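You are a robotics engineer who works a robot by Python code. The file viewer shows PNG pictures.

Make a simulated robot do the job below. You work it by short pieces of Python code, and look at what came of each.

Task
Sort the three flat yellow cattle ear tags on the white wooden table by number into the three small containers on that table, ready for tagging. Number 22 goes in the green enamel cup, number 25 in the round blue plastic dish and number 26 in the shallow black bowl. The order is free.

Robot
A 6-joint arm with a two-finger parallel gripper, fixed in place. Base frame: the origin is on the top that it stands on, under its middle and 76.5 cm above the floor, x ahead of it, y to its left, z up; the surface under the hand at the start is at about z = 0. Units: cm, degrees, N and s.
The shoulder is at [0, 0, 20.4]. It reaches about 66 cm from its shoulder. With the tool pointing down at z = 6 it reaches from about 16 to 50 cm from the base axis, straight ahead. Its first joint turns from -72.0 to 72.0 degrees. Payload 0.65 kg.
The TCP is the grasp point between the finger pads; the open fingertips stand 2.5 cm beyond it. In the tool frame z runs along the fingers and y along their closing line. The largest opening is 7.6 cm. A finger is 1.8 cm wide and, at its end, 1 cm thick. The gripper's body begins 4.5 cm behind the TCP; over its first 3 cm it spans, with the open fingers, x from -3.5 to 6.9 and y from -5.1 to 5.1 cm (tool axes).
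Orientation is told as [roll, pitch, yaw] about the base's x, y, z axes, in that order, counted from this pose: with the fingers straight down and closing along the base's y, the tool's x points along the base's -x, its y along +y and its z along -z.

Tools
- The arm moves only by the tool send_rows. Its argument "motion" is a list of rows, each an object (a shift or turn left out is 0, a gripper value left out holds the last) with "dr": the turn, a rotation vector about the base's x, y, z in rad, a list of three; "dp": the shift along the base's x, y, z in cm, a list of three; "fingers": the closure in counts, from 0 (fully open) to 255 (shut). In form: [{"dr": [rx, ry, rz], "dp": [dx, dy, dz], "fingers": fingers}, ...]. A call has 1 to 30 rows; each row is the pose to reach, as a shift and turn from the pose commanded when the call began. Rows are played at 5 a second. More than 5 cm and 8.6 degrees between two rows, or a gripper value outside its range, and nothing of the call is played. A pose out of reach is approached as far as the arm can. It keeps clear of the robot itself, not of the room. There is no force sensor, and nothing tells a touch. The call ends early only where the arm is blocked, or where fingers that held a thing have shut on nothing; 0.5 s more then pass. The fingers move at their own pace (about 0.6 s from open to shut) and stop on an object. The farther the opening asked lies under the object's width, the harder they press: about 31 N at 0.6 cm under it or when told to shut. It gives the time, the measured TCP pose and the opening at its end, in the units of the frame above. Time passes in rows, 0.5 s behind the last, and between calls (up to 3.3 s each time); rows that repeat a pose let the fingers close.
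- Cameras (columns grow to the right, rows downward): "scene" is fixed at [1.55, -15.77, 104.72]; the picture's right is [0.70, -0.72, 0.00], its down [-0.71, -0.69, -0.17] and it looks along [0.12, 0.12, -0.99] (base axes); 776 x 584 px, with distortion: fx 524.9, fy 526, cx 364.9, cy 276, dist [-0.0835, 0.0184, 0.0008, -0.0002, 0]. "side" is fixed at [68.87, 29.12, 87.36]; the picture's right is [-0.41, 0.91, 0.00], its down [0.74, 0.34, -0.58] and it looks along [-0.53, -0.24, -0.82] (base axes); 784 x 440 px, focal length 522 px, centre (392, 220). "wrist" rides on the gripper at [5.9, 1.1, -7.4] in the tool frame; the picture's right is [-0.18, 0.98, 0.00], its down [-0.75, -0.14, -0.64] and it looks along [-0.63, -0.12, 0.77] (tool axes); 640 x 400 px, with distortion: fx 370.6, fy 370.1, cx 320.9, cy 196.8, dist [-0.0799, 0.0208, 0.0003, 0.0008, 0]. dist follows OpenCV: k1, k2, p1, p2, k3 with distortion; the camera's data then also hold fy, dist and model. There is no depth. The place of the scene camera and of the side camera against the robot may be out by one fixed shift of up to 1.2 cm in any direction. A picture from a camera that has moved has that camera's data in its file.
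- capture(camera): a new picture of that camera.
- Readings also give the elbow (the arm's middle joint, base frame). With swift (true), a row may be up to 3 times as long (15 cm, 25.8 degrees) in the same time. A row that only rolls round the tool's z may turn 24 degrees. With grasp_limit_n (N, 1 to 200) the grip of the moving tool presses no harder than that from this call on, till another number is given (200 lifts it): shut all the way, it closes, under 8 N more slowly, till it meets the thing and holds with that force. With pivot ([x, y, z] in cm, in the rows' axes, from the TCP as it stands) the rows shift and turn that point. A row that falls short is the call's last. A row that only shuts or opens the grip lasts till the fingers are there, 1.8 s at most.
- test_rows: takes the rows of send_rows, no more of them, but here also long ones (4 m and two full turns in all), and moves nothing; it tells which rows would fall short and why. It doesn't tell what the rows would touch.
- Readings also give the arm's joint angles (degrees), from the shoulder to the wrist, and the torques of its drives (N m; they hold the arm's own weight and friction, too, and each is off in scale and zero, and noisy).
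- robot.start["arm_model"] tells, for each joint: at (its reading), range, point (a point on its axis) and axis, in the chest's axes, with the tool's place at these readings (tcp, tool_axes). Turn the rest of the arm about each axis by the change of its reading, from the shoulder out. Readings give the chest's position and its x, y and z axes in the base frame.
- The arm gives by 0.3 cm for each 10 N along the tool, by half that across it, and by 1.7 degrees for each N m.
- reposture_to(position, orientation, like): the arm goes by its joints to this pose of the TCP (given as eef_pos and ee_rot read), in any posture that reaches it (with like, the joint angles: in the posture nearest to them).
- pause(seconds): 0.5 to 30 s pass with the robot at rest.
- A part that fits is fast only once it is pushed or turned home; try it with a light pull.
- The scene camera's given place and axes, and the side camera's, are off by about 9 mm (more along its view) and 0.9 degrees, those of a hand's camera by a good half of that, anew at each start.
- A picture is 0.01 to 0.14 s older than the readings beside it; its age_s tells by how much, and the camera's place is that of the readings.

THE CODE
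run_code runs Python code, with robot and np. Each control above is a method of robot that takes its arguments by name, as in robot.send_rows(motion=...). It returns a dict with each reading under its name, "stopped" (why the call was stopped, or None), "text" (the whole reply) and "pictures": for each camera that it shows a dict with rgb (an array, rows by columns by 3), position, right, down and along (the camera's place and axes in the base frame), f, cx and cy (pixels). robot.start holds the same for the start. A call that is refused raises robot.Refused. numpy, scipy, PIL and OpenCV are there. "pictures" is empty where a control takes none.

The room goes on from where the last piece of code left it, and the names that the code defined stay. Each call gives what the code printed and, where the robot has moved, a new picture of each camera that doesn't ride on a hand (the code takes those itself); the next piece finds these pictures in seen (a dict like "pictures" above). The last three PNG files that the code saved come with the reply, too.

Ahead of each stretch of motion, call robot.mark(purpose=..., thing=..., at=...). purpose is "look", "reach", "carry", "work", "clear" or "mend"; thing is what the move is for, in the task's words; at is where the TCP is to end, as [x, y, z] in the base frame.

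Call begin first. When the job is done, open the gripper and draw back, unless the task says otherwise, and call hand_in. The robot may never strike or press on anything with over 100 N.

Request:
begin()

```text
The code runs in /workdir/runs/start0.
time_s: 0.0
eef_pos: [16.12, -17.31, 30.05]
ee_rot: [0.0, -0.1, 0.0]
grip_width: 7.58
joint angles: [47.2, -15.1, 0.0, 69.8, 0.1, 89.9, -47.3]
joint torques: [0.09, -2.44, -0.05, -4.24, -0.02, 0.02, 0.01]
elbow: [-3.3, 3.95, 39.81]
chest position: [0.03, 0.17, 20.4]
chest axes: [[1.0, 0.0, 0.0], [0.0, 1.0, 0.0], [0.0, 0.0, 1.0]]
at 0 s; pictures: scene, side
```

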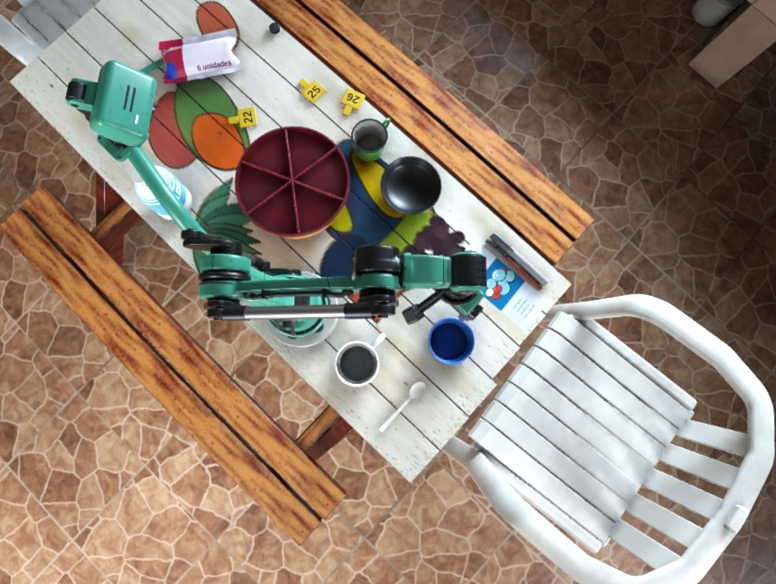

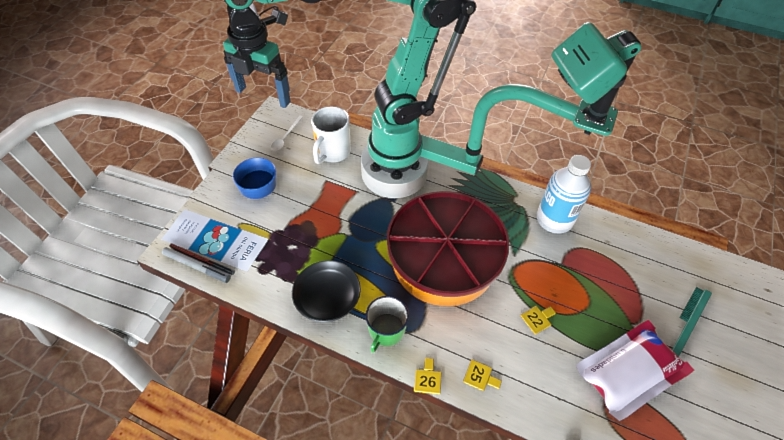

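```python
import numpy as np, cv2
from PIL import Image
st=robot.start
for k,v in st.items():
    if k!='pictures': print(k, v)
for c,p in st['pictures'].items():
    print(c,{k:v for k,v in p.items() if k!='rgb'})
def crop(p,box,s,name):
    im=Image.fromarray(p['rgb']).crop(box)
    im=im.resize((im.width*s,im.height*s),Image.BICUBIC); im.save(name)
crop(st['pictures']['scene'],(200,50,480,250),4,'a.png')
crop(st['pictures']['side'],(280,230,600,420),4,'b.png')
w=robot.capture(camera='wrist')
print(w['text'])
print({k:v for k,v in w['pictures']['wrist'].items() if k!='rgb'})
Image.fromarray(w['pictures']['wrist']['rgb']).save('w.png')
```

```text
stopped None
text time_s: 0.0
eef_pos: [16.12, -17.31, 30.05]
ee_rot: [0.0, -0.1, 0.0]
grip_width: 7.58
joint angles: [47.2, -15.1, 0.0, 69.8, 0.1, 89.9, -47.3]
joint torques: [0.09, -2.44, -0.05, -4.24, -0.02, 0.02, 0.01]
elbow: [-3.3, 3.95, 39.81]
chest position: [0.03, 0.17, 20.4]
chest axes: [[1.0, 0.0, 0.0], [0.0, 1.0, 0.0], [0.0, 0.0, 1.0]]
time_s 0.0
eef_pos [16.12, -17.31, 30.05]
ee_rot [0.0, -0.1, 0.0]
grip_width 7.58
joint angles [47.2, -15.1, 0.0, 69.8, 0.1, 89.9, -47.3]
joint torques [0.09, -2.44, -0.05, -4.24, -0.02, 0.02, 0.01]
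elbow [-3.3, 3.95, 39.81]
chest position [0.03, 0.17, 20.4]
chest axes [[1.0, 0.0, 0.0], [0.0, 1.0, 0.0], [0.0, 0.0, 1.0]]
arm_model {'at': [47.24, -15.13, 0.0, 69.81, 0.06, 89.93, -47.27], 'range': [[-69.0, 69.0], [-52.0, 84.0], [0.0, 0.0], [28.0, 167.0], [-164.0, 164.0], [-115.0, 115.0], [-172.0, 172.0]], 'point': [[0.0, 0.0, -10.4], [0.0, 0.0, 0.0], [-1.06, 1.15, 5.79], [-3.54, 3.83, 19.31], [9.2, -9.95, 26.21], [15.99, -17.29, 26.21], [16.0, -17.29, 20.31]], 'axis': [[0.0, 0.0, -1.0], [0.0, 0.0, 0.0], [0.0, 0.0, 0.0], [0.0, 0.0, 0.0], [0.679, -0.7342, 0.0], [0.7342, 0.679, 0.0011], [0.0016, -0.0002, -1.0]], 'slides': [False, False, False, False, False, False, False], 'tcp': [16.02, -17.29, 9.61], 'tool_axes': [[-1.0, -0.0006, -0.0016], [-0.0007, 1.0, -0.0002], [0.0016, -0.0002, -1.0]]}
scene {'position': array([  1.55, -15.77, 104.72]), 'right': array([ 0.6975, -0.7166,  0.    ]), 'down': array([-0.7068, -0.6879, -0.1651]), 'along': array([ 0.1183,  0.1152, -0.9863]), 'f': 524.9, 'cx': 364.9, 'cy': 276.0, 'fy': 526.0, 'dist': array([-0.0835,  0.0184,  0.0008, -0.0002,  0.    ]), 'model': 'radial', 'age_s': 0.097}
wrist {'position': array([ 10.23, -16.24,  37.45]), 'right': array([0.1833, 0.983 , 0.0011]), 'down': array([ 0.7505, -0.1406,  0.6458]), 'along': array([ 0.6351, -0.1175, -0.7635]), 'f': 370.6, 'cx': 320.9, 'cy': 196.8, 'fy': 370.1, 'dist': array([-0.0799,  0.0208,  0.0003,  0.0008,  0.    ]), 'model': 'radial', 'age_s': 0.088}
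side {'position': array([68.87, 29.12, 87.36]), 'right': array([-0.4143,  0.9101,  0.    ]), 'down': array([ 0.7422,  0.3379, -0.5788]), 'along': array([-0.5268, -0.2398, -0.8155]), 'f': 522.5, 'cx': 392.0, 'cy': 220.0, 'age_s': 0.079}
taken
{'position': array([ 10.23, -16.24,  37.45]), 'right': array([0.1833, 0.983 , 0.0011]), 'down': array([ 0.7505, -0.1406,  0.6458]), 'along': array([ 0.6351, -0.1175, -0.7635]), 'f': 370.6, 'cx': 320.9, 'cy': 196.8, 'fy': 370.1, 'dist': array([-0.0799,  0.0208,  0.0003,  0.0008,  0.    ]), 'model': 'radial', 'age_s': 0.088}
at 0 s; pictures: a.png, b.png, w.png
```

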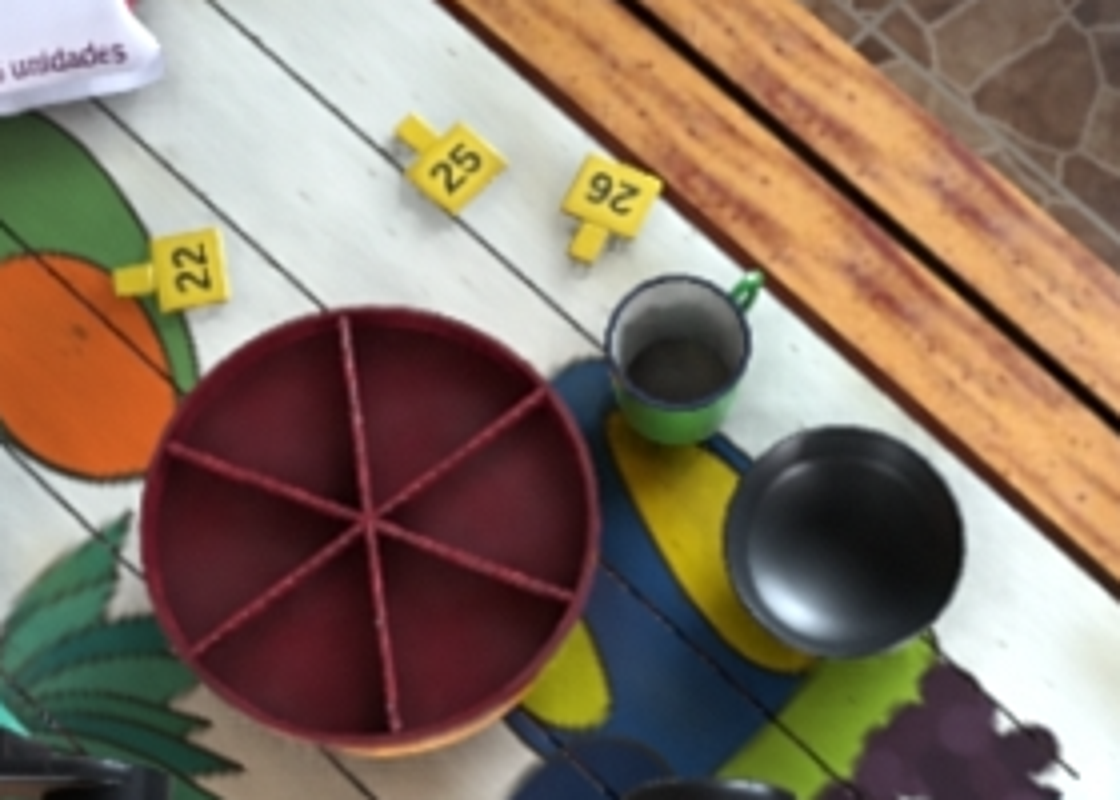

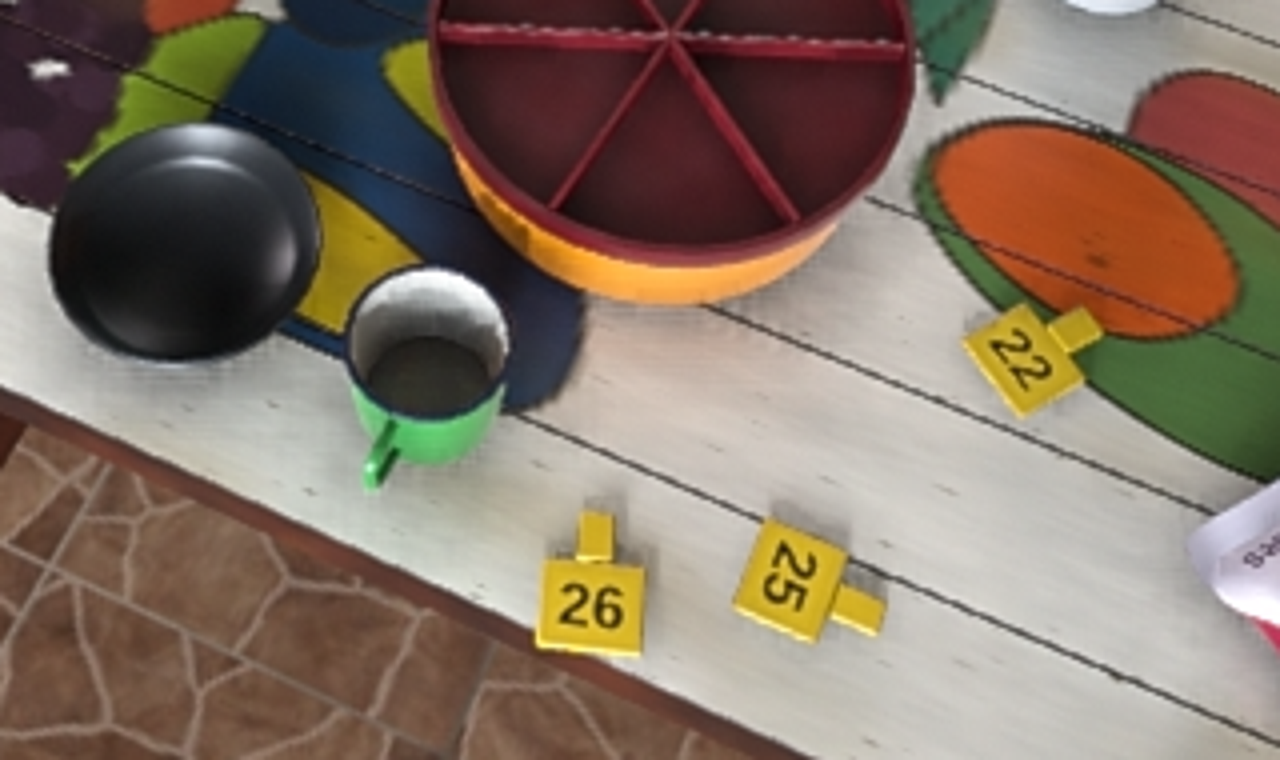

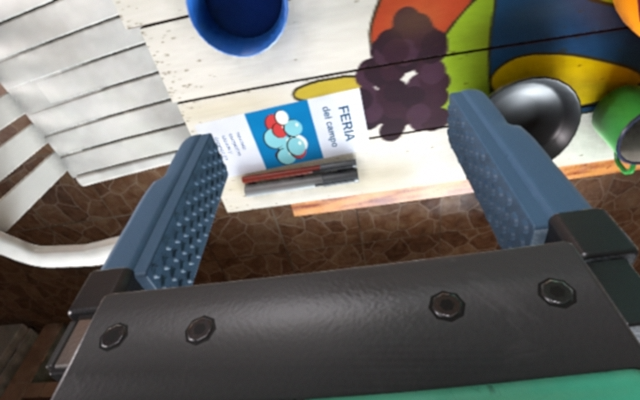

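```python
def KD(p):
    K=np.array([[p['f'],0,p['cx']],[0,p.get('fy',p['f']),p['cy']],[0,0,1.]])
    return K,np.array(p.get('dist',np.zeros(5)),float)
def RR(p): return np.array([p['right'],p['down'],p['along']],float)
def ray(p,uv):
    K,D=KD(p)
    n=cv2.undistortPointsIter(np.array([[uv]],float),K,D,None,None,(3,50,1e-9))[0,0]
    d=RR(p).T@np.array([n[0],n[1],1]); return np.array(p['position'],float),d/np.linalg.norm(d)
def onz(p,uv,z=0):
    o,d=ray(p,uv); return o+d*(z-o[2])/d[2]
def proj(p,P):
    K,D=KD(p); P=np.atleast_2d(np.array(P,float))
    c=(P-np.array(p['position']))@RR(p).T
    return cv2.projectPoints(c,np.zeros(3),np.zeros(3),K,D)[0][:,0]
def tri(obs):
    A=np.zeros((3,3));b=np.zeros(3);rs=[]
    for p,uv in obs:
        o,d=ray(p,uv);M=np.eye(3)-np.outer(d,d);A+=M;b+=M@o;rs.append((o,M))
    X=np.linalg.solve(A,b); return X.round(2),[round(np.linalg.norm(M@(X-o)),2) for o,M in rs]
S=st['pictures']['scene'];D=st['pictures']['side'];W0=st['pictures']['wrist']
def crop2(p,box,s):
    im=Image.fromarray(p['rgb']).crop(box)
    return im.resize((im.width*s,im.height*s),Image.BICUBIC)
def sheet(ims,name,cols=3):
    w=max(i.width for i in ims);h=max(i.height for i in ims)
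    o=Image.new('RGB',(w*cols,h*((len(ims)+cols-1)//cols)))
    for k,i in enumerate(ims): o.paste(i,((k%cols)*w,(k//cols)*h))
    o.save(name)
bs=[(S,(222,98)),(S,(292,70)),(S,(332,82)),(D,(518,298)),(D,(462,355)),(D,(408,356))]
sheet([crop2(p,(x,y,x+40,y+40),10) for p,(x,y) in bs],'a.png')
sheet([crop2(S,(410,300,490,380),6),crop2(D,(215,140,295,220),6),crop2(S,(330,100,410,180),6),crop2(D,(345,285,425,365),6)],'b.png',2)
```

```text
at 0 s; pictures: a.png, b.png
```

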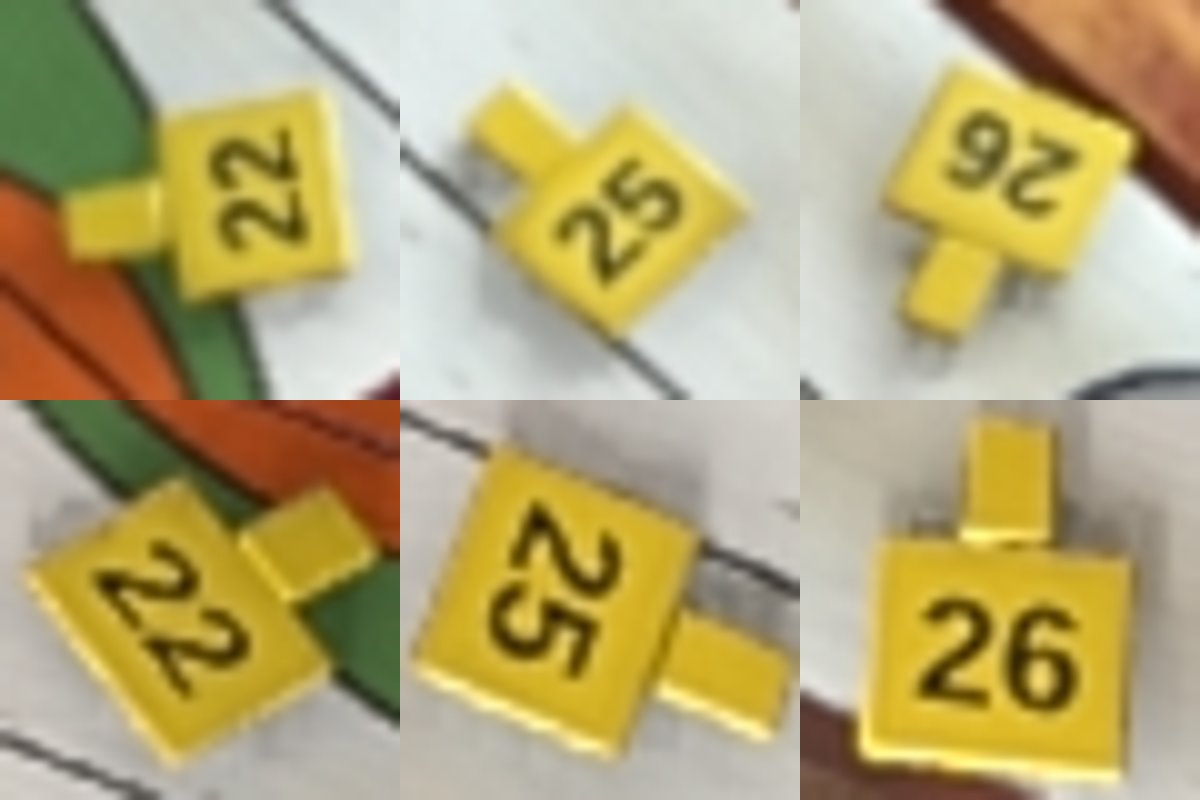

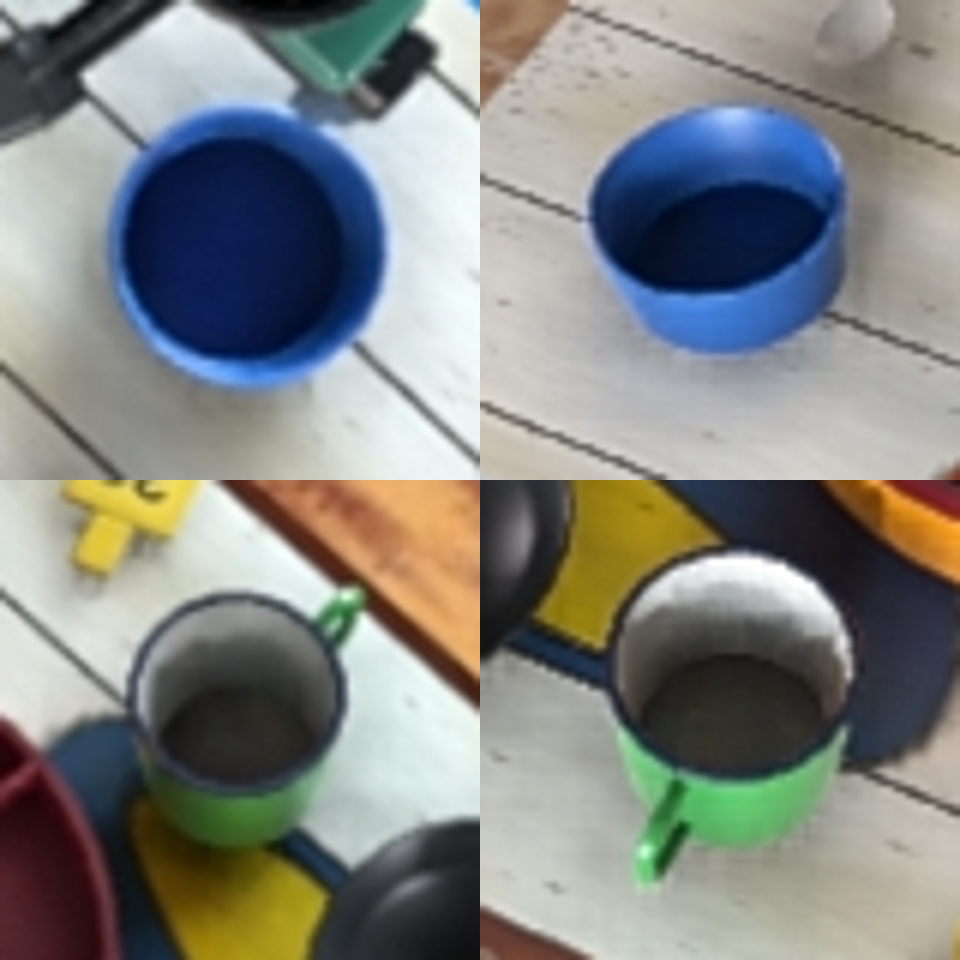

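```python
def un(o,s,off,pt): return (o[0]+(pt[0]-off[0]+.5)/s-.5,o[1]+(pt[1]-off[1]+.5)/s-.5)
cs={22:[(188,300),(160,118),(325,90),(355,268)],25:[(492,232),(630,102),(750,210),(615,338)],26:[(1062,280),(885,200),(955,62),(1138,135)]}
cd={22:[(178,480),(332,665),(180,758),(28,570)],25:[(700,535),(622,745),(418,655),(497,443)],26:[(880,537),(1133,555),(1122,768),(862,745)]}
TC={}
for i,n in enumerate([22,25,26]):
    a=[un(bs[i][1],10,(400*i,0),q) for q in cs[n]]; b=[un(bs[i+3][1],10,(400*i,400),q) for q in cd[n]]
    TC[n]=(a,b)
    print(n)
    for u,v in zip(a,b): print(tri([(S,u),(D,v)]),onz(S,u,.5).round(2),onz(D,v,.5).round(2))
    for p,c in ((S,a),(D,b)):
        P=np.array([onz(p,u,.5) for u in c]); up=(P[0]+P[1]-P[2]-P[3])/2; rt=(P[1]+P[2]-P[0]-P[3])/2
        print(' c',P.mean(0).round(2),'len',np.linalg.norm(up).round(2),'wid',np.linalg.norm(rt).round(2),'updir',np.degrees(np.arctan2(up[1],up[0])).round(1),np.degrees(np.arctan2(rt[1],rt[0])).round(1)+90)
print('blue',tri([(S,un((410,300),6,(0,0),(249,245))),(D,un((215,140),6,(480,0),(718,198)))]))
print('green',tri([(S,un((330,100),6,(0,480),(237,692))),(D,un((345,285),6,(480,480),(733,665)))]))
print('black',tri([(S,un((200,50),4,(0,0),(845,541))),(D,un((280,230),4,(0,0),(186,243)))]))
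print('red',tri([(S,un((200,50),4,(0,0),(368,520))),(D,un((280,230),4,(0,0),(670,35)))]))
```

```text
22
(array([18.92, 36.32,  1.23]), [np.float64(1.24), np.float64(1.24)]) [18.5  37.91  0.5 ] [19.35 35.34  0.5 ]
(array([21.34, 39.79,  1.28]), [np.float64(1.25), np.float64(1.25)]) [20.97 41.46  0.5 ] [21.75 38.83  0.5 ]
(array([24.22, 37.76,  1.28]), [np.float64(1.19), np.float64(1.19)]) [23.89 39.34  0.5 ] [24.6  36.83  0.5 ]
(array([21.86, 34.3 ,  1.3 ]), [np.float64(1.19), np.float64(1.19)]) [21.49 35.84  0.5 ] [22.22 33.36  0.5 ]
 c [21.21 38.64  0.5 ] len 3.62 wid 4.28 updir 144.6 145.4
 c [21.98 36.09  0.5 ] len 3.48 wid 4.22 updir 145.1 145.5
25
(array([33.42, 32.73,  1.46]), [np.float64(1.25), np.float64(1.25)]) [33.14 34.36  0.5 ] [33.8  31.72  0.5 ]
(array([37.49, 32.63,  1.86]), [np.float64(1.22), np.float64(1.22)]) [37.4  34.42  0.5 ] [37.74 31.66  0.5 ]
(array([37.49, 29.05,  1.82]), [np.float64(1.17), np.float64(1.17)]) [37.39 30.7   0.5 ] [37.72 28.07  0.5 ]
(array([33.44, 29.04,  1.66]), [np.float64(1.2), np.float64(1.2)]) [33.23 30.65  0.5 ] [33.71 28.05  0.5 ]
 c [35.29 32.53  0.5 ] len 3.71 wid 4.21 updir 90.6 90.7
 c [35.74 29.87  0.5 ] len 3.63 wid 3.97 updir 89.1 89.7
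26
(array([39.06, 21.19,  1.79]), [np.float64(1.22), np.float64(1.22)]) [38.89 22.71  0.5 ] [39.34 20.06  0.5 ]
(array([37.66, 25.13,  1.94]), [np.float64(1.18), np.float64(1.18)]) [37.57 26.76  0.5 ] [37.85 24.08  0.5 ]
(array([41.  , 26.29,  1.96]), [np.float64(1.22), np.float64(1.22)]) [40.95 27.98  0.5 ] [41.27 25.22  0.5 ]
(array([42.47, 22.29,  2.09]), [np.float64(1.2), np.float64(1.2)]) [42.47 23.92  0.5 ] [42.7  21.16  0.5 ]
 c [39.97 25.34  0.5 ] len 3.68 wid 4.29 updir -160.8 199.3
 c [40.29 22.63  0.5 ] len 3.57 wid 4.29 updir -161.7 199.9
blue (array([ 16.45, -24.99,   5.46]), [np.float64(0.75), np.float64(0.75)])
green (array([34.65, 13.78,  7.48]), [np.float64(1.1), np.float64(1.1)])
black (array([33.7 ,  1.37,  4.79]), [np.float64(0.98), np.float64(0.98)])
red (array([17.14, 17.58,  9.  ]), [np.float64(1.04), np.float64(1.04)])
at 0 s; pictures: none, as the robot has not moved
```

```python
def ortho(p,x0,x1,y0,y1,s,z=0):
    # image right = -y, image up = +x
    xs=x1-(np.arange(int((x1-x0)*s))+.5)/s; ys=y1-(np.arange(int((y1-y0)*s))+.5)/s
    X,Y=np.meshgrid(xs,ys,indexing='ij'); P=np.stack([X,Y,np.full_like(X,z)],-1).reshape(-1,3)
    c=(P-np.array(p['position']))@RR(p).T; K,Dd=KD(p)
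    x=c[:,0]/c[:,2];y=c[:,1]/c[:,2];r2=x*x+y*y;k=1+Dd[0]*r2+Dd[1]*r2*r2
    u=K[0,0]*(x*k+2*Dd[2]*x*y+Dd[3]*(r2+2*x*x))+K[0,2]; v=K[1,1]*(y*k+Dd[2]*(r2+2*y*y)+2*Dd[3]*x*y)+K[1,2]
    u[c[:,2]<=0]=-1
    return cv2.remap(p['rgb'],u.reshape(X.shape).astype('f4'),v.reshape(X.shape).astype('f4'),cv2.INTER_CUBIC)
for nm,p in (('a',S),('b',D),('w',W0)):
    Image.fromarray(ortho(p,-15,48,-45,70,11)).save(nm+'.png')
```

```text
at 0 s; pictures: a.png, b.png, w.png
```

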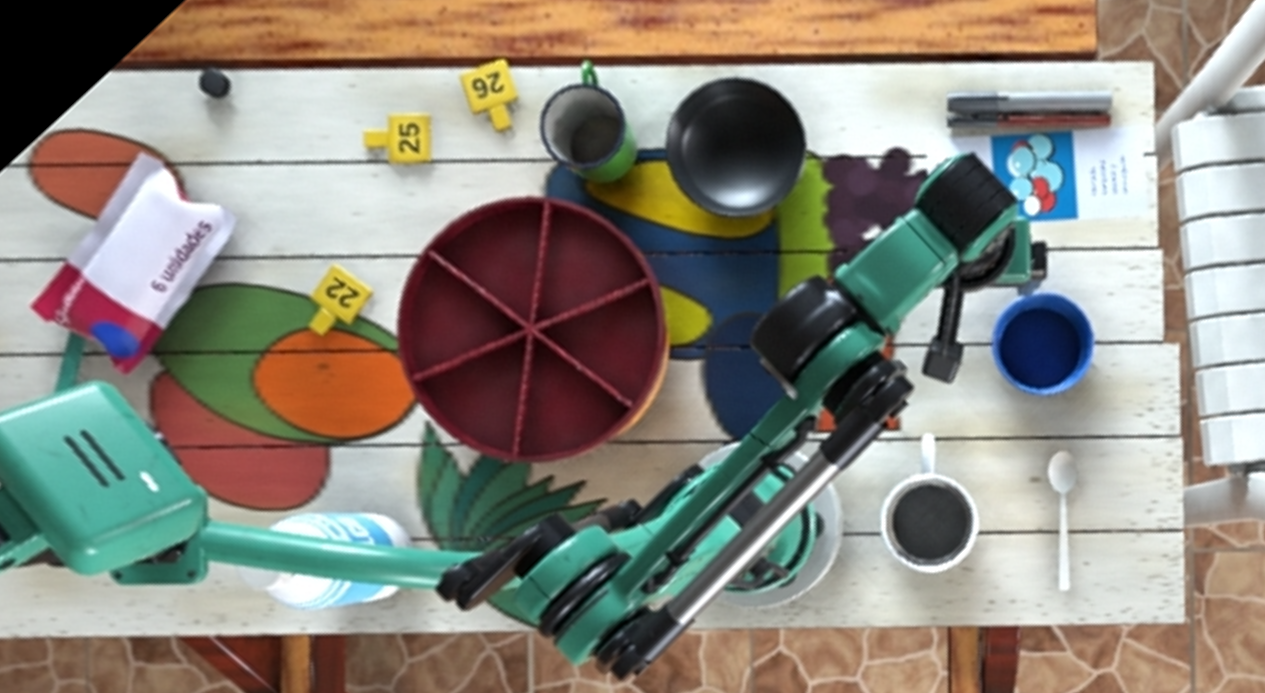

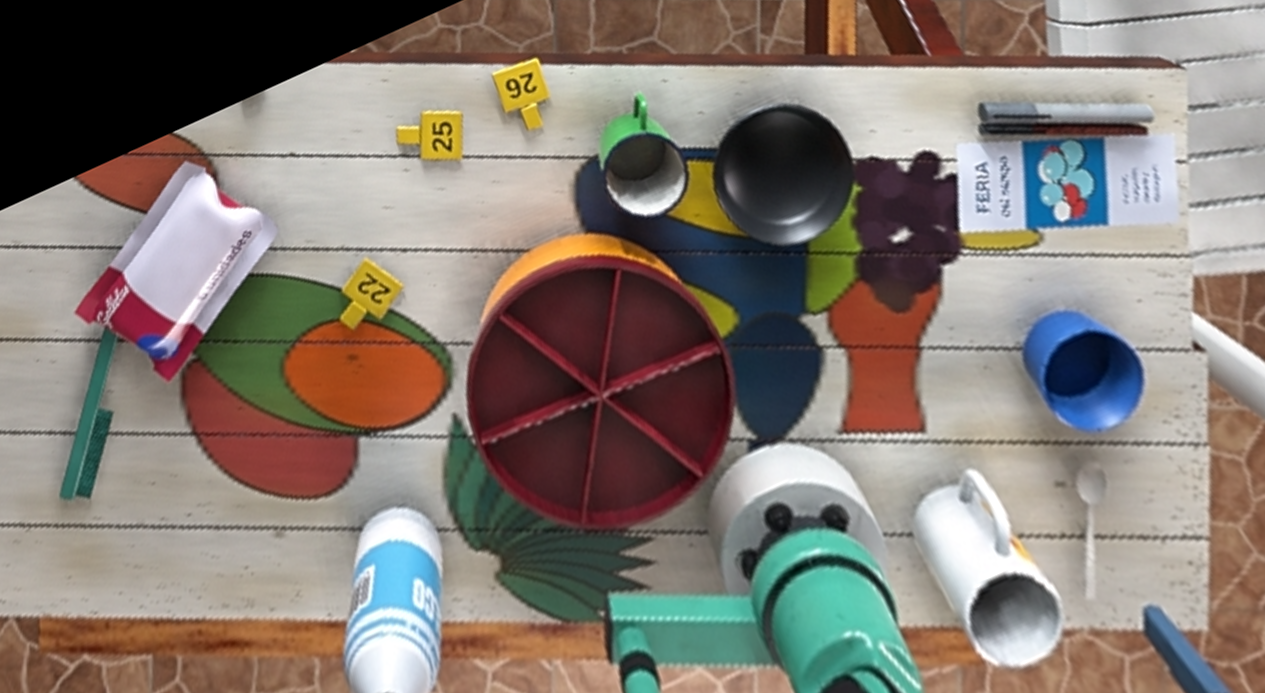

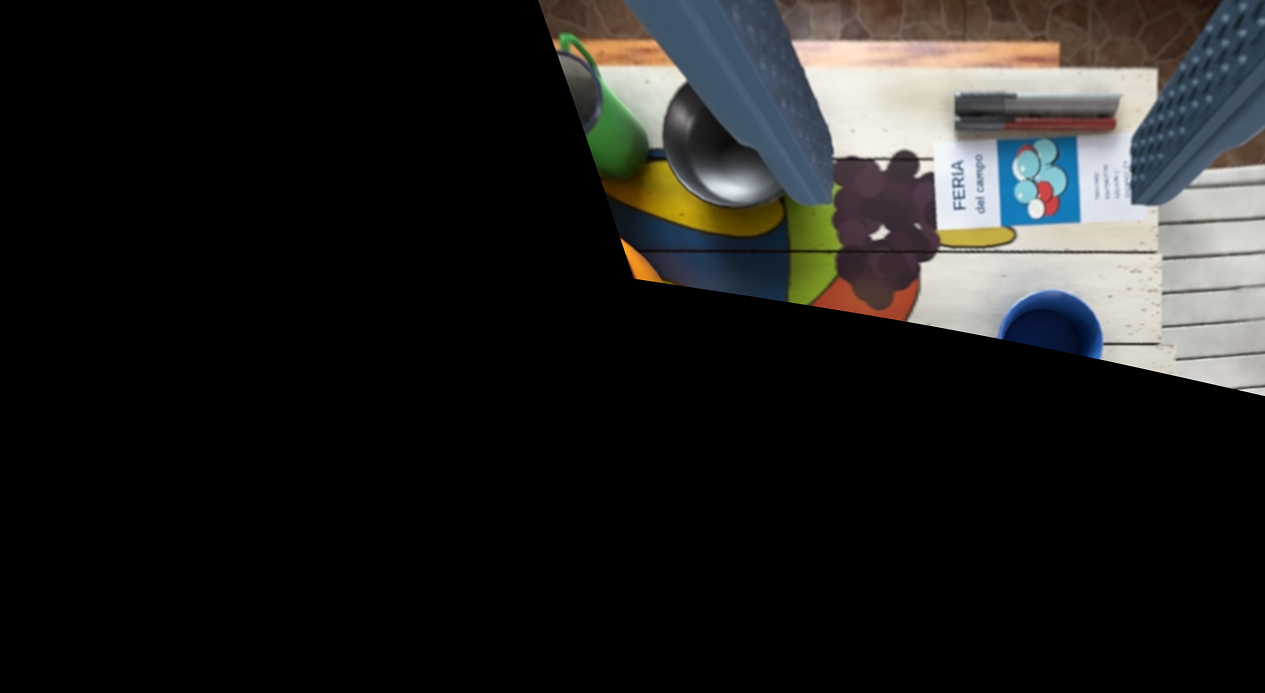

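```python
from scipy.spatial.transform import Rotation as Rot
from scipy.optimize import least_squares
def o2w(u,v): return np.array([48-(v+.5)/11,70-(u+.5)/11,0])
def prep(im):
    im=np.log(im.astype('f4')+20); im=cv2.GaussianBlur(im,(0,0),1.5); return im
def match(pa,A,pb,B,h=2.0,r=0.8,s=12,z=0):
    t=prep(ortho(pa,A[0]-h,A[0]+h+1e-6,A[1]-h,A[1]+h+1e-6,s,z)); R=h+1.0
    im=prep(ortho(pb,B[0]-R,B[0]+R+1e-6,B[1]-R,B[1]+R+1e-6,s,z))
    m=cv2.matchTemplate(im,t,cv2.TM_CCOEFF_NORMED); _,mx,_,(j,i)=cv2.minMaxLoc(m)
    def sub(a,b,c): return 0.5*(a-c)/(a-2*b+c)
    if 0<i<m.shape[0]-1 and 0<j<m.shape[1]-1:
        i,j=i+sub(*m[i-1:i+2,j]),j+sub(*m[i,j-1:j+2])
    else: mx=0
    return np.array([B[0]-(i/s-1),B[1]-(j/s-1),z]),mx
F=[((1153,62),(1187,69),(1158,69),0),((1070,210),(1101,219),(1074,215),1),((1060,160),(1092,167),(1065,166),1),
((897,160),(927,163),(905,163),1),((779,255),(807,255),(789,254),1),((262,353),(293,342),None,1),((428,440),(456,432),None,0),
((322,367),(353,357),None,0),((900,429),(927,432),None,0),((1184,622),(1207,631),None,0),((329,447),(357,436),None,1),((180,447),(211,436),None,0),((628,190),(657,188),(638,188),0),((872,232),(901,236),(879,233),0),((428,422),(456,414),None,0),((230,400),(261,389),None,1),((260,280),(291,269),None,1),((1060,522),(1086,530),None,0)]
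F=[f for k,f in enumerate(F) if k not in (6,11,12,17)]
OBS=[]  # (list of (picname,uv), z or None)
PICS={'S':S,'D':D,'W0':W0}
for a,b,c,auto in F:
    A=o2w(*a);B=o2w(*b); o=[('S',proj(S,A)[0])]
    if auto:
        B2,mx=match(S,A,D,B); print(a,(B2-B).round(2),round(mx,2)); B=B2
    o.append(('D',proj(D,B)[0]))
    if c:
        C=o2w(*c)
        if auto:
            C2,mx=match(S,A,W0,C); print('   w',(C2-C).round(2),round(mx,2)); C=C2
        o.append(('W0',proj(W0,C)[0]))
    OBS.append((o,0.0))
sheet([crop2(D,(210,40,310,120),8),crop2(D,(345,125,445,205),8),crop2(S,(250,280,350,360),8),crop2(S,(400,250,500,330),8)],'a.png',2)
sheet([crop2(W0,(150,110,270,230),6),crop2(W0,(420,70,540,190),6)],'b.png',2)
for sy in (-1,1):
    for dy in (3.79,4.79):
        for dx in (-.9,.9):
            P=[16.12+dx,-17.31+sy*dy,27.55]; print(np.round(P,2),proj(W0,P).round(1),proj(D,P).round(1))
```

```text
(1070, 210) [0.26 0.01 0.  ] 0.99
   w [0.11 0.08 0.  ] 1.0
(1060, 160) [0.02 0.05 0.  ] 0.99
   w [0.16 0.09 0.  ] 1.0
(897, 160) [-0.01  0.02  0.  ] 0.99
   w [0.07 0.02 0.  ] 0.99
(779, 255) [-1.  0.  0.] 0
   w [-0.04  0.01  0.  ] 0.99
(262, 353) [-0.08  0.05  0.  ] 0.96
(329, 447) [-0.08  0.    0.  ] 0.99
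(230, 400) [0.09 0.09 0.  ] 0.99
(260, 280) [-0.18  0.19  0.  ] 0.99
[ 15.22 -21.1   27.55] [[195.4 133.2]] [[254.3  90. ]]
[ 17.02 -21.1   27.55] [[216.1 178.7]] [[248.4  96.5]]
[ 15.22 -22.1   27.55] [[165.9 138.6]] [[249.3  88.3]]
[ 17.02 -22.1   27.55] [[188.8 183. ]] [[243.4  94.8]]
[ 15.22 -13.52  27.55] [[446.4  90.7]] [[292.7 102.6]]
[ 17.02 -13.52  27.55] [[445.  143.5]] [[287.1 109.4]]
[ 15.22 -12.52  27.55] [[481.8  85.2]] [[297.9 104.3]]
[ 17.02 -12.52  27.55] [[477.1 138.8]] [[292.4 111.1]]
at 0 s; pictures: a.png, b.png
```

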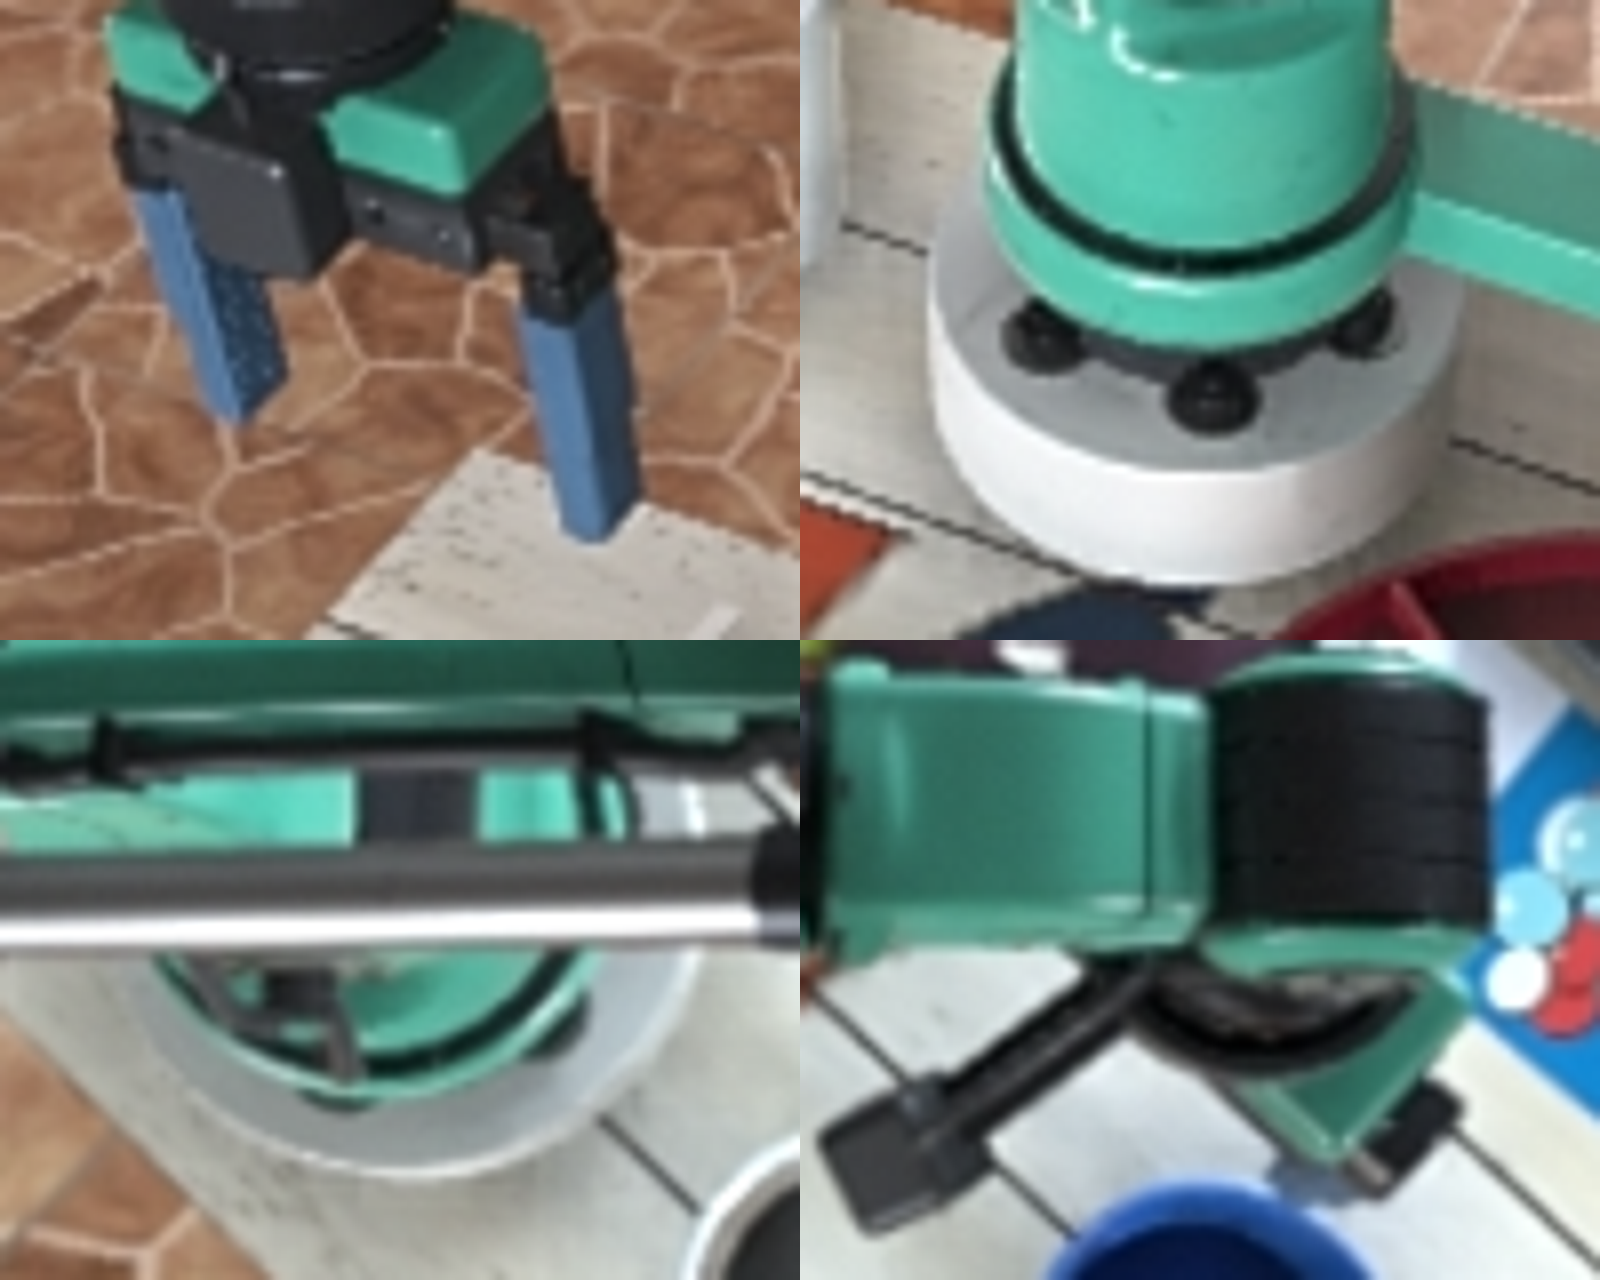

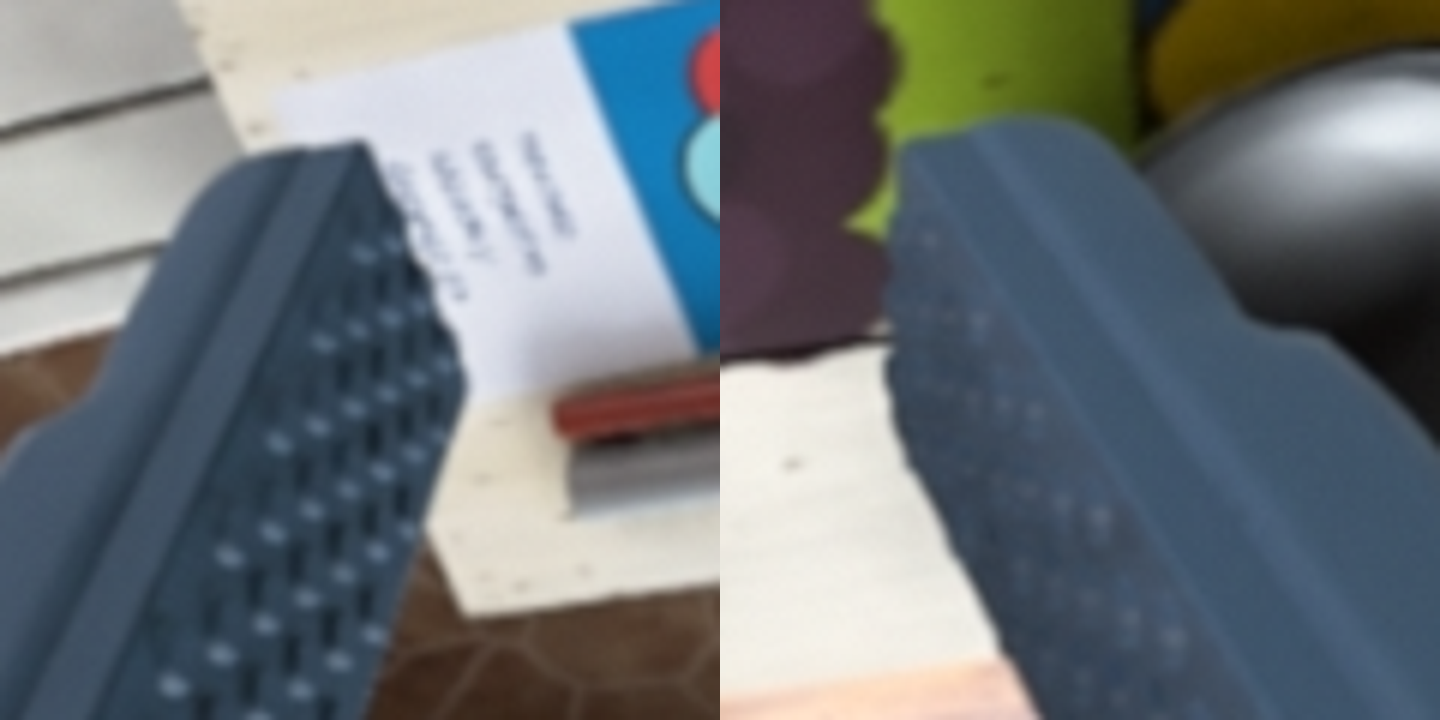

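```python
OBS[4][0][1]=('D',proj(D,o2w(807,255))[0])
R0=np.diag([-1.,1,-1])
def Rtool(rpy): return Rot.from_euler('xyz',rpy,degrees=True).as_matrix()@R0
POSE={'W0':(np.array(st['eef_pos']),Rtool(st['ee_rot']))}
for n in TC:
    for u,v in zip(*TC[n]): OBS.append(([('S',np.array(u)),('D',np.array(v))],None))
def tp(nm,v): return POSE[nm][0]+POSE[nm][1]@np.array(v)
KN=[('W0',tp('W0',[.8,-3.79,2.5]),(210.1,133.3),4),('W0',tp('W0',[-.8,-3.79,2.5]),(227.4,172.9),4),('W0',tp('W0',[.8,3.79,2.5]),(449.9,93.2),4),('W0',tp('W0',[-.8,3.79,2.5]),(447.4,133.8),4),
('D',tp('W0',[-.9,-3.79,2.5]),(240,92.7),1),('D',tp('W0',[.9,-3.79,2.5]),(245.6,86.8),1),('D',tp('W0',[-.9,3.79,2.5]),(280,106.4),1),('D',tp('W0',[-.9,4.79,2.5]),(285.2,107.7),1),('D',tp('W0',[.9,4.79,2.5]),(289.8,102),1)]
CT=[('D',un((345,125),8,(800,0),q)) for q in [(932,300),(960,375),(1050,445),(1180,472),(1300,455),(1400,405),(1460,320)]]+[('S',un((250,280),8,(0,640),q)) for q in [(200,1085),(300,1155),(420,1175),(540,1145),(640,1070),(697,960),(697,800)]]
CB=[('D',un((345,125),8,(800,0),q)) for q in [(1000,520),(1100,575),(1200,583),(1300,565),(1400,505)]]
def adj(p,x,Rt=np.eye(3)):
    q=dict(p); dR=Rot.from_rotvec(Rt@np.radians(x[3:6])).as_matrix()
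    q['position']=np.array(p['position'])+Rt@x[:3]
    for k in('right','down','along'): q[k]=dR@np.array(p[k])
    return q
def cams(x):
    return {k:(adj(p,x[0:6]) if k[0]=='S' else adj(p,x[6:12]) if k[0]=='D' else adj(p,x[12:18],POSE[k][1])) for k,p in PICS.items()}
def BA():
    P0=[tri([(PICS[k],uv) for k,uv in o])[0] for o,z in OBS]
    x0=np.r_[np.zeros(18),7,4,0,np.ravel(P0)]
    def res(x):
        C=cams(x); r=[x[0:3]/1,x[3:6]/.6,x[6:9]/1,x[9:12]/.6,x[12:15]/.35,x[15:18]/.35,[x[20]/.15]]
        for (o,z),P in zip(OBS,x[21:].reshape(-1,3)):
            for k,uv in o: r.append((proj(C[k],P)[0]-uv)/(1.0 if k[0]=='W' else .5))
            if z is not None: r.append([(P[2]-z-x[20])/.05])
        for k,P,uv,s in KN: r.append((proj(C[k],P)[0]-uv)/s)
        for k,uv in CT: r.append([(np.linalg.norm(onz(C[k],uv,x[19])[:2]-[0.03,.1])-x[18])/.2])
        for k,uv in CB: r.append([(np.linalg.norm(onz(C[k],uv,0)[:2]-[0.03,.1])-x[18])/.2])
        return np.concatenate(r)
    s=least_squares(res,x0,loss='soft_l1',f_scale=1.5)
    print('rms',np.sqrt(np.mean(s.fun**2)).round(2),'max',np.abs(s.fun).max().round(2)); print(s.x[:18].reshape(3,6).round(2),s.x[18:21].round(2))
    return s.x
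np.set_printoptions(suppress=True,linewidth=150)
X=BA(); C=cams(X)
PP=X[21:].reshape(-1,3)[14:26].reshape(3,4,3)
for P in PP:
    up=(P[0]+P[1]-P[2]-P[3])/2; rt=(P[1]+P[2]-P[0]-P[3])/2
    print(P.round(2),P.mean(0).round(2),np.linalg.norm(up).round(2),np.linalg.norm(rt).round(2),np.degrees(np.arctan2(up[1],up[0])).round(1))
S2,D2=C['S'],C['D']
print('blue',tri([(S2,un((410,300),6,(0,0),(249,245))),(D2,un((215,140),6,(480,0),(718,198)))]))
print('green',tri([(S2,un((330,100),6,(0,480),(237,692))),(D2,un((345,285),6,(480,480),(733,665)))]))
print('black',tri([(S2,un((200,50),4,(0,0),(845,541))),(D2,un((280,230),4,(0,0),(186,243)))]))
print('red',tri([(S2,un((200,50),4,(0,0),(368,520))),(D2,un((280,230),4,(0,0),(670,35)))]))
```

```text
rms 0.44 max 1.95
[[-0.93 -0.04 -0.3  -0.15 -0.24 -0.66]
 [ 0.34  0.59  0.1   0.86  0.42  0.03]
 [ 0.23 -0.25 -0.68 -0.15  0.5  -0.14]] [ 7.22  4.56 -0.02]
[[18.6  37.29  0.31]
 [21.07 40.78  0.41]
 [23.95 38.74  0.32]
 [21.54 35.25  0.3 ]] [21.29 38.01  0.34] 3.55 4.26 145.0
[[33.22 33.64  0.24]
 [37.33 33.54  0.58]
 [37.31 29.92  0.46]
 [33.21 29.91  0.36]] [35.27 31.75  0.41] 3.67 4.12 89.7
[[38.86 21.93  0.23]
 [37.46 25.94  0.49]
 [40.87 27.1   0.47]
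 [42.34 23.03  0.49]] [39.88 24.5   0.42] 3.63 4.29 -161.8
blue (array([ 15.58, -24.96,   3.54]), [np.float64(0.06), np.float64(0.06)])
green (array([34.33, 14.39,  5.96]), [np.float64(0.05), np.float64(0.05)])
black (array([33.29,  1.79,  3.03]), [np.float64(0.03), np.float64(0.03)])
red (array([16.64, 18.31,  7.87]), [np.float64(0.03), np.float64(0.03)])
at 0 s; pictures: none, as the robot has not moved
```

```python
def circ(obs,x0):
    def r(x): return [np.linalg.norm(onz(p,uv,x[2])[:2]-x[:2])-x[3] for p,uv in obs]
    s=least_squares(r,x0); return s.x.round(2),np.abs(s.fun).max().round(2)
gS=lambda L:[(S2,un((330,100),6,(0,480),q)) for q in L]; gD=lambda L:[(D2,un((345,285),6,(480,480),q)) for q in L]
print('green outer',circ(gS([(127,700),(237,591),(348,690),(240,795)])+gD([(608,665),(733,547),(858,665),(733,782)]),[34,14,6,3.5]))
print('green inner',circ(gS([(138,700),(237,601),(337,690),(240,784)])+gD([(618,665),(733,556),(850,665),(733,772)]),[34,14,6,3.5]))
print('green floor',circ(gS([(160,740),(185,703),(237,686),(290,705),(313,740)])+gD([(642,720),(675,673),(733,654),(790,670),(826,715)]),[34,14,1,3]))
bS=lambda L:[(S2,un((410,300),6,(0,0),q)) for q in L]; bD=lambda L:[(D2,un((215,140),6,(480,0),q)) for q in L]
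print('blue outer',circ(bS([(109,245),(249,102),(390,245),(249,390)])+bD([(588,212),(730,103),(848,190),(700,297)]),[15,-25,3,4]))
print('blue floor',circ(bS([(124,248),(235,138),(343,248),(235,358)])+bD([(634,255),(675,205),(755,183),(825,212)]),[15,-25,1,4]))
kS=lambda L:[(S2,un((200,50),4,(0,0),q)) for q in L]; kD=lambda L:[(D2,un((280,230),4,(0,0),q)) for q in L]
print('black outer',circ(kS([(725,541),(845,424),(965,541),(845,659)])+kD([(48,250),(195,122),(323,235),(180,364)]),[33,2,3,6]))
print('red outer',circ(kS([(140,530),(365,305),(601,520),(370,750)])+kD([(429,40),(915,40),(680,268)]),[17,18,8,11]))
tabs={22:[(72,258),(62,195)],25:[(462,128),(510,82)],26:[(958,342),(900,315)]}
tabd={22:[(328,486),(378,552)],25:[(797,655),(770,730)],26:[(972,418),(1055,422)]}
for i,n in enumerate([22,25,26]):
    c=PP[i].mean(0)
    for p,T,o,off in((S2,tabs,bs[i][1],(400*i,0)),(D2,tabd,bs[i+3][1],(400*i,400))):
        Q=np.array([onz(p,un(o,10,off,q),.4) for q in T[n]]); print(n,Q.mean(0).round(2),np.linalg.norm(Q[0]-Q[1]).round(2),np.linalg.norm(Q.mean(0)-c).round(2))
print('head',tri([(S2,(128,98)),(D2,(583,58))]),'bottle cap',onz(D2,(580,163),18))
Image.fromarray(ortho(S2,-15,48,-45,70,11)).save('a.png')
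crop2(D,(200,0,660,200),3).save('b.png')
```

```text
green outer (array([34.29, 14.35,  6.06,  3.62]), np.float64(0.13))
green inner (array([34.29, 14.37,  6.07,  3.3 ]), np.float64(0.05))
green floor (array([34.26, 14.36,  0.53,  2.82]), np.float64(0.06))
blue outer (array([ 15.58, -24.96,   3.55,   4.5 ]), np.float64(0.11))
blue floor (array([ 15.66, -24.94,   0.24,   3.63]), np.float64(0.09))
black outer (array([33.22,  1.77,  3.34,  6.14]), np.float64(0.11))
red outer (array([16.72, 18.51,  7.07, 11.29]), np.float64(0.12))
22 [17.96 40.41  0.4 ] 1.49 4.1
22 [18.06 40.4   0.4 ] 1.48 4.01
25 [35.21 35.83  0.4 ] 1.5 4.08
25 [35.28 35.74  0.4 ] 1.4 3.99
26 [36.   23.19  0.4 ] 1.39 4.1
26 [36.08 23.2   0.4 ] 1.43 4.02
head (array([ 4.13, 29.54, 42.63]), [np.float64(0.04), np.float64(0.04)]) bottle cap [-1.78498531 35.45107913 18.        ]
at 0 s; pictures: a.png, b.png
```

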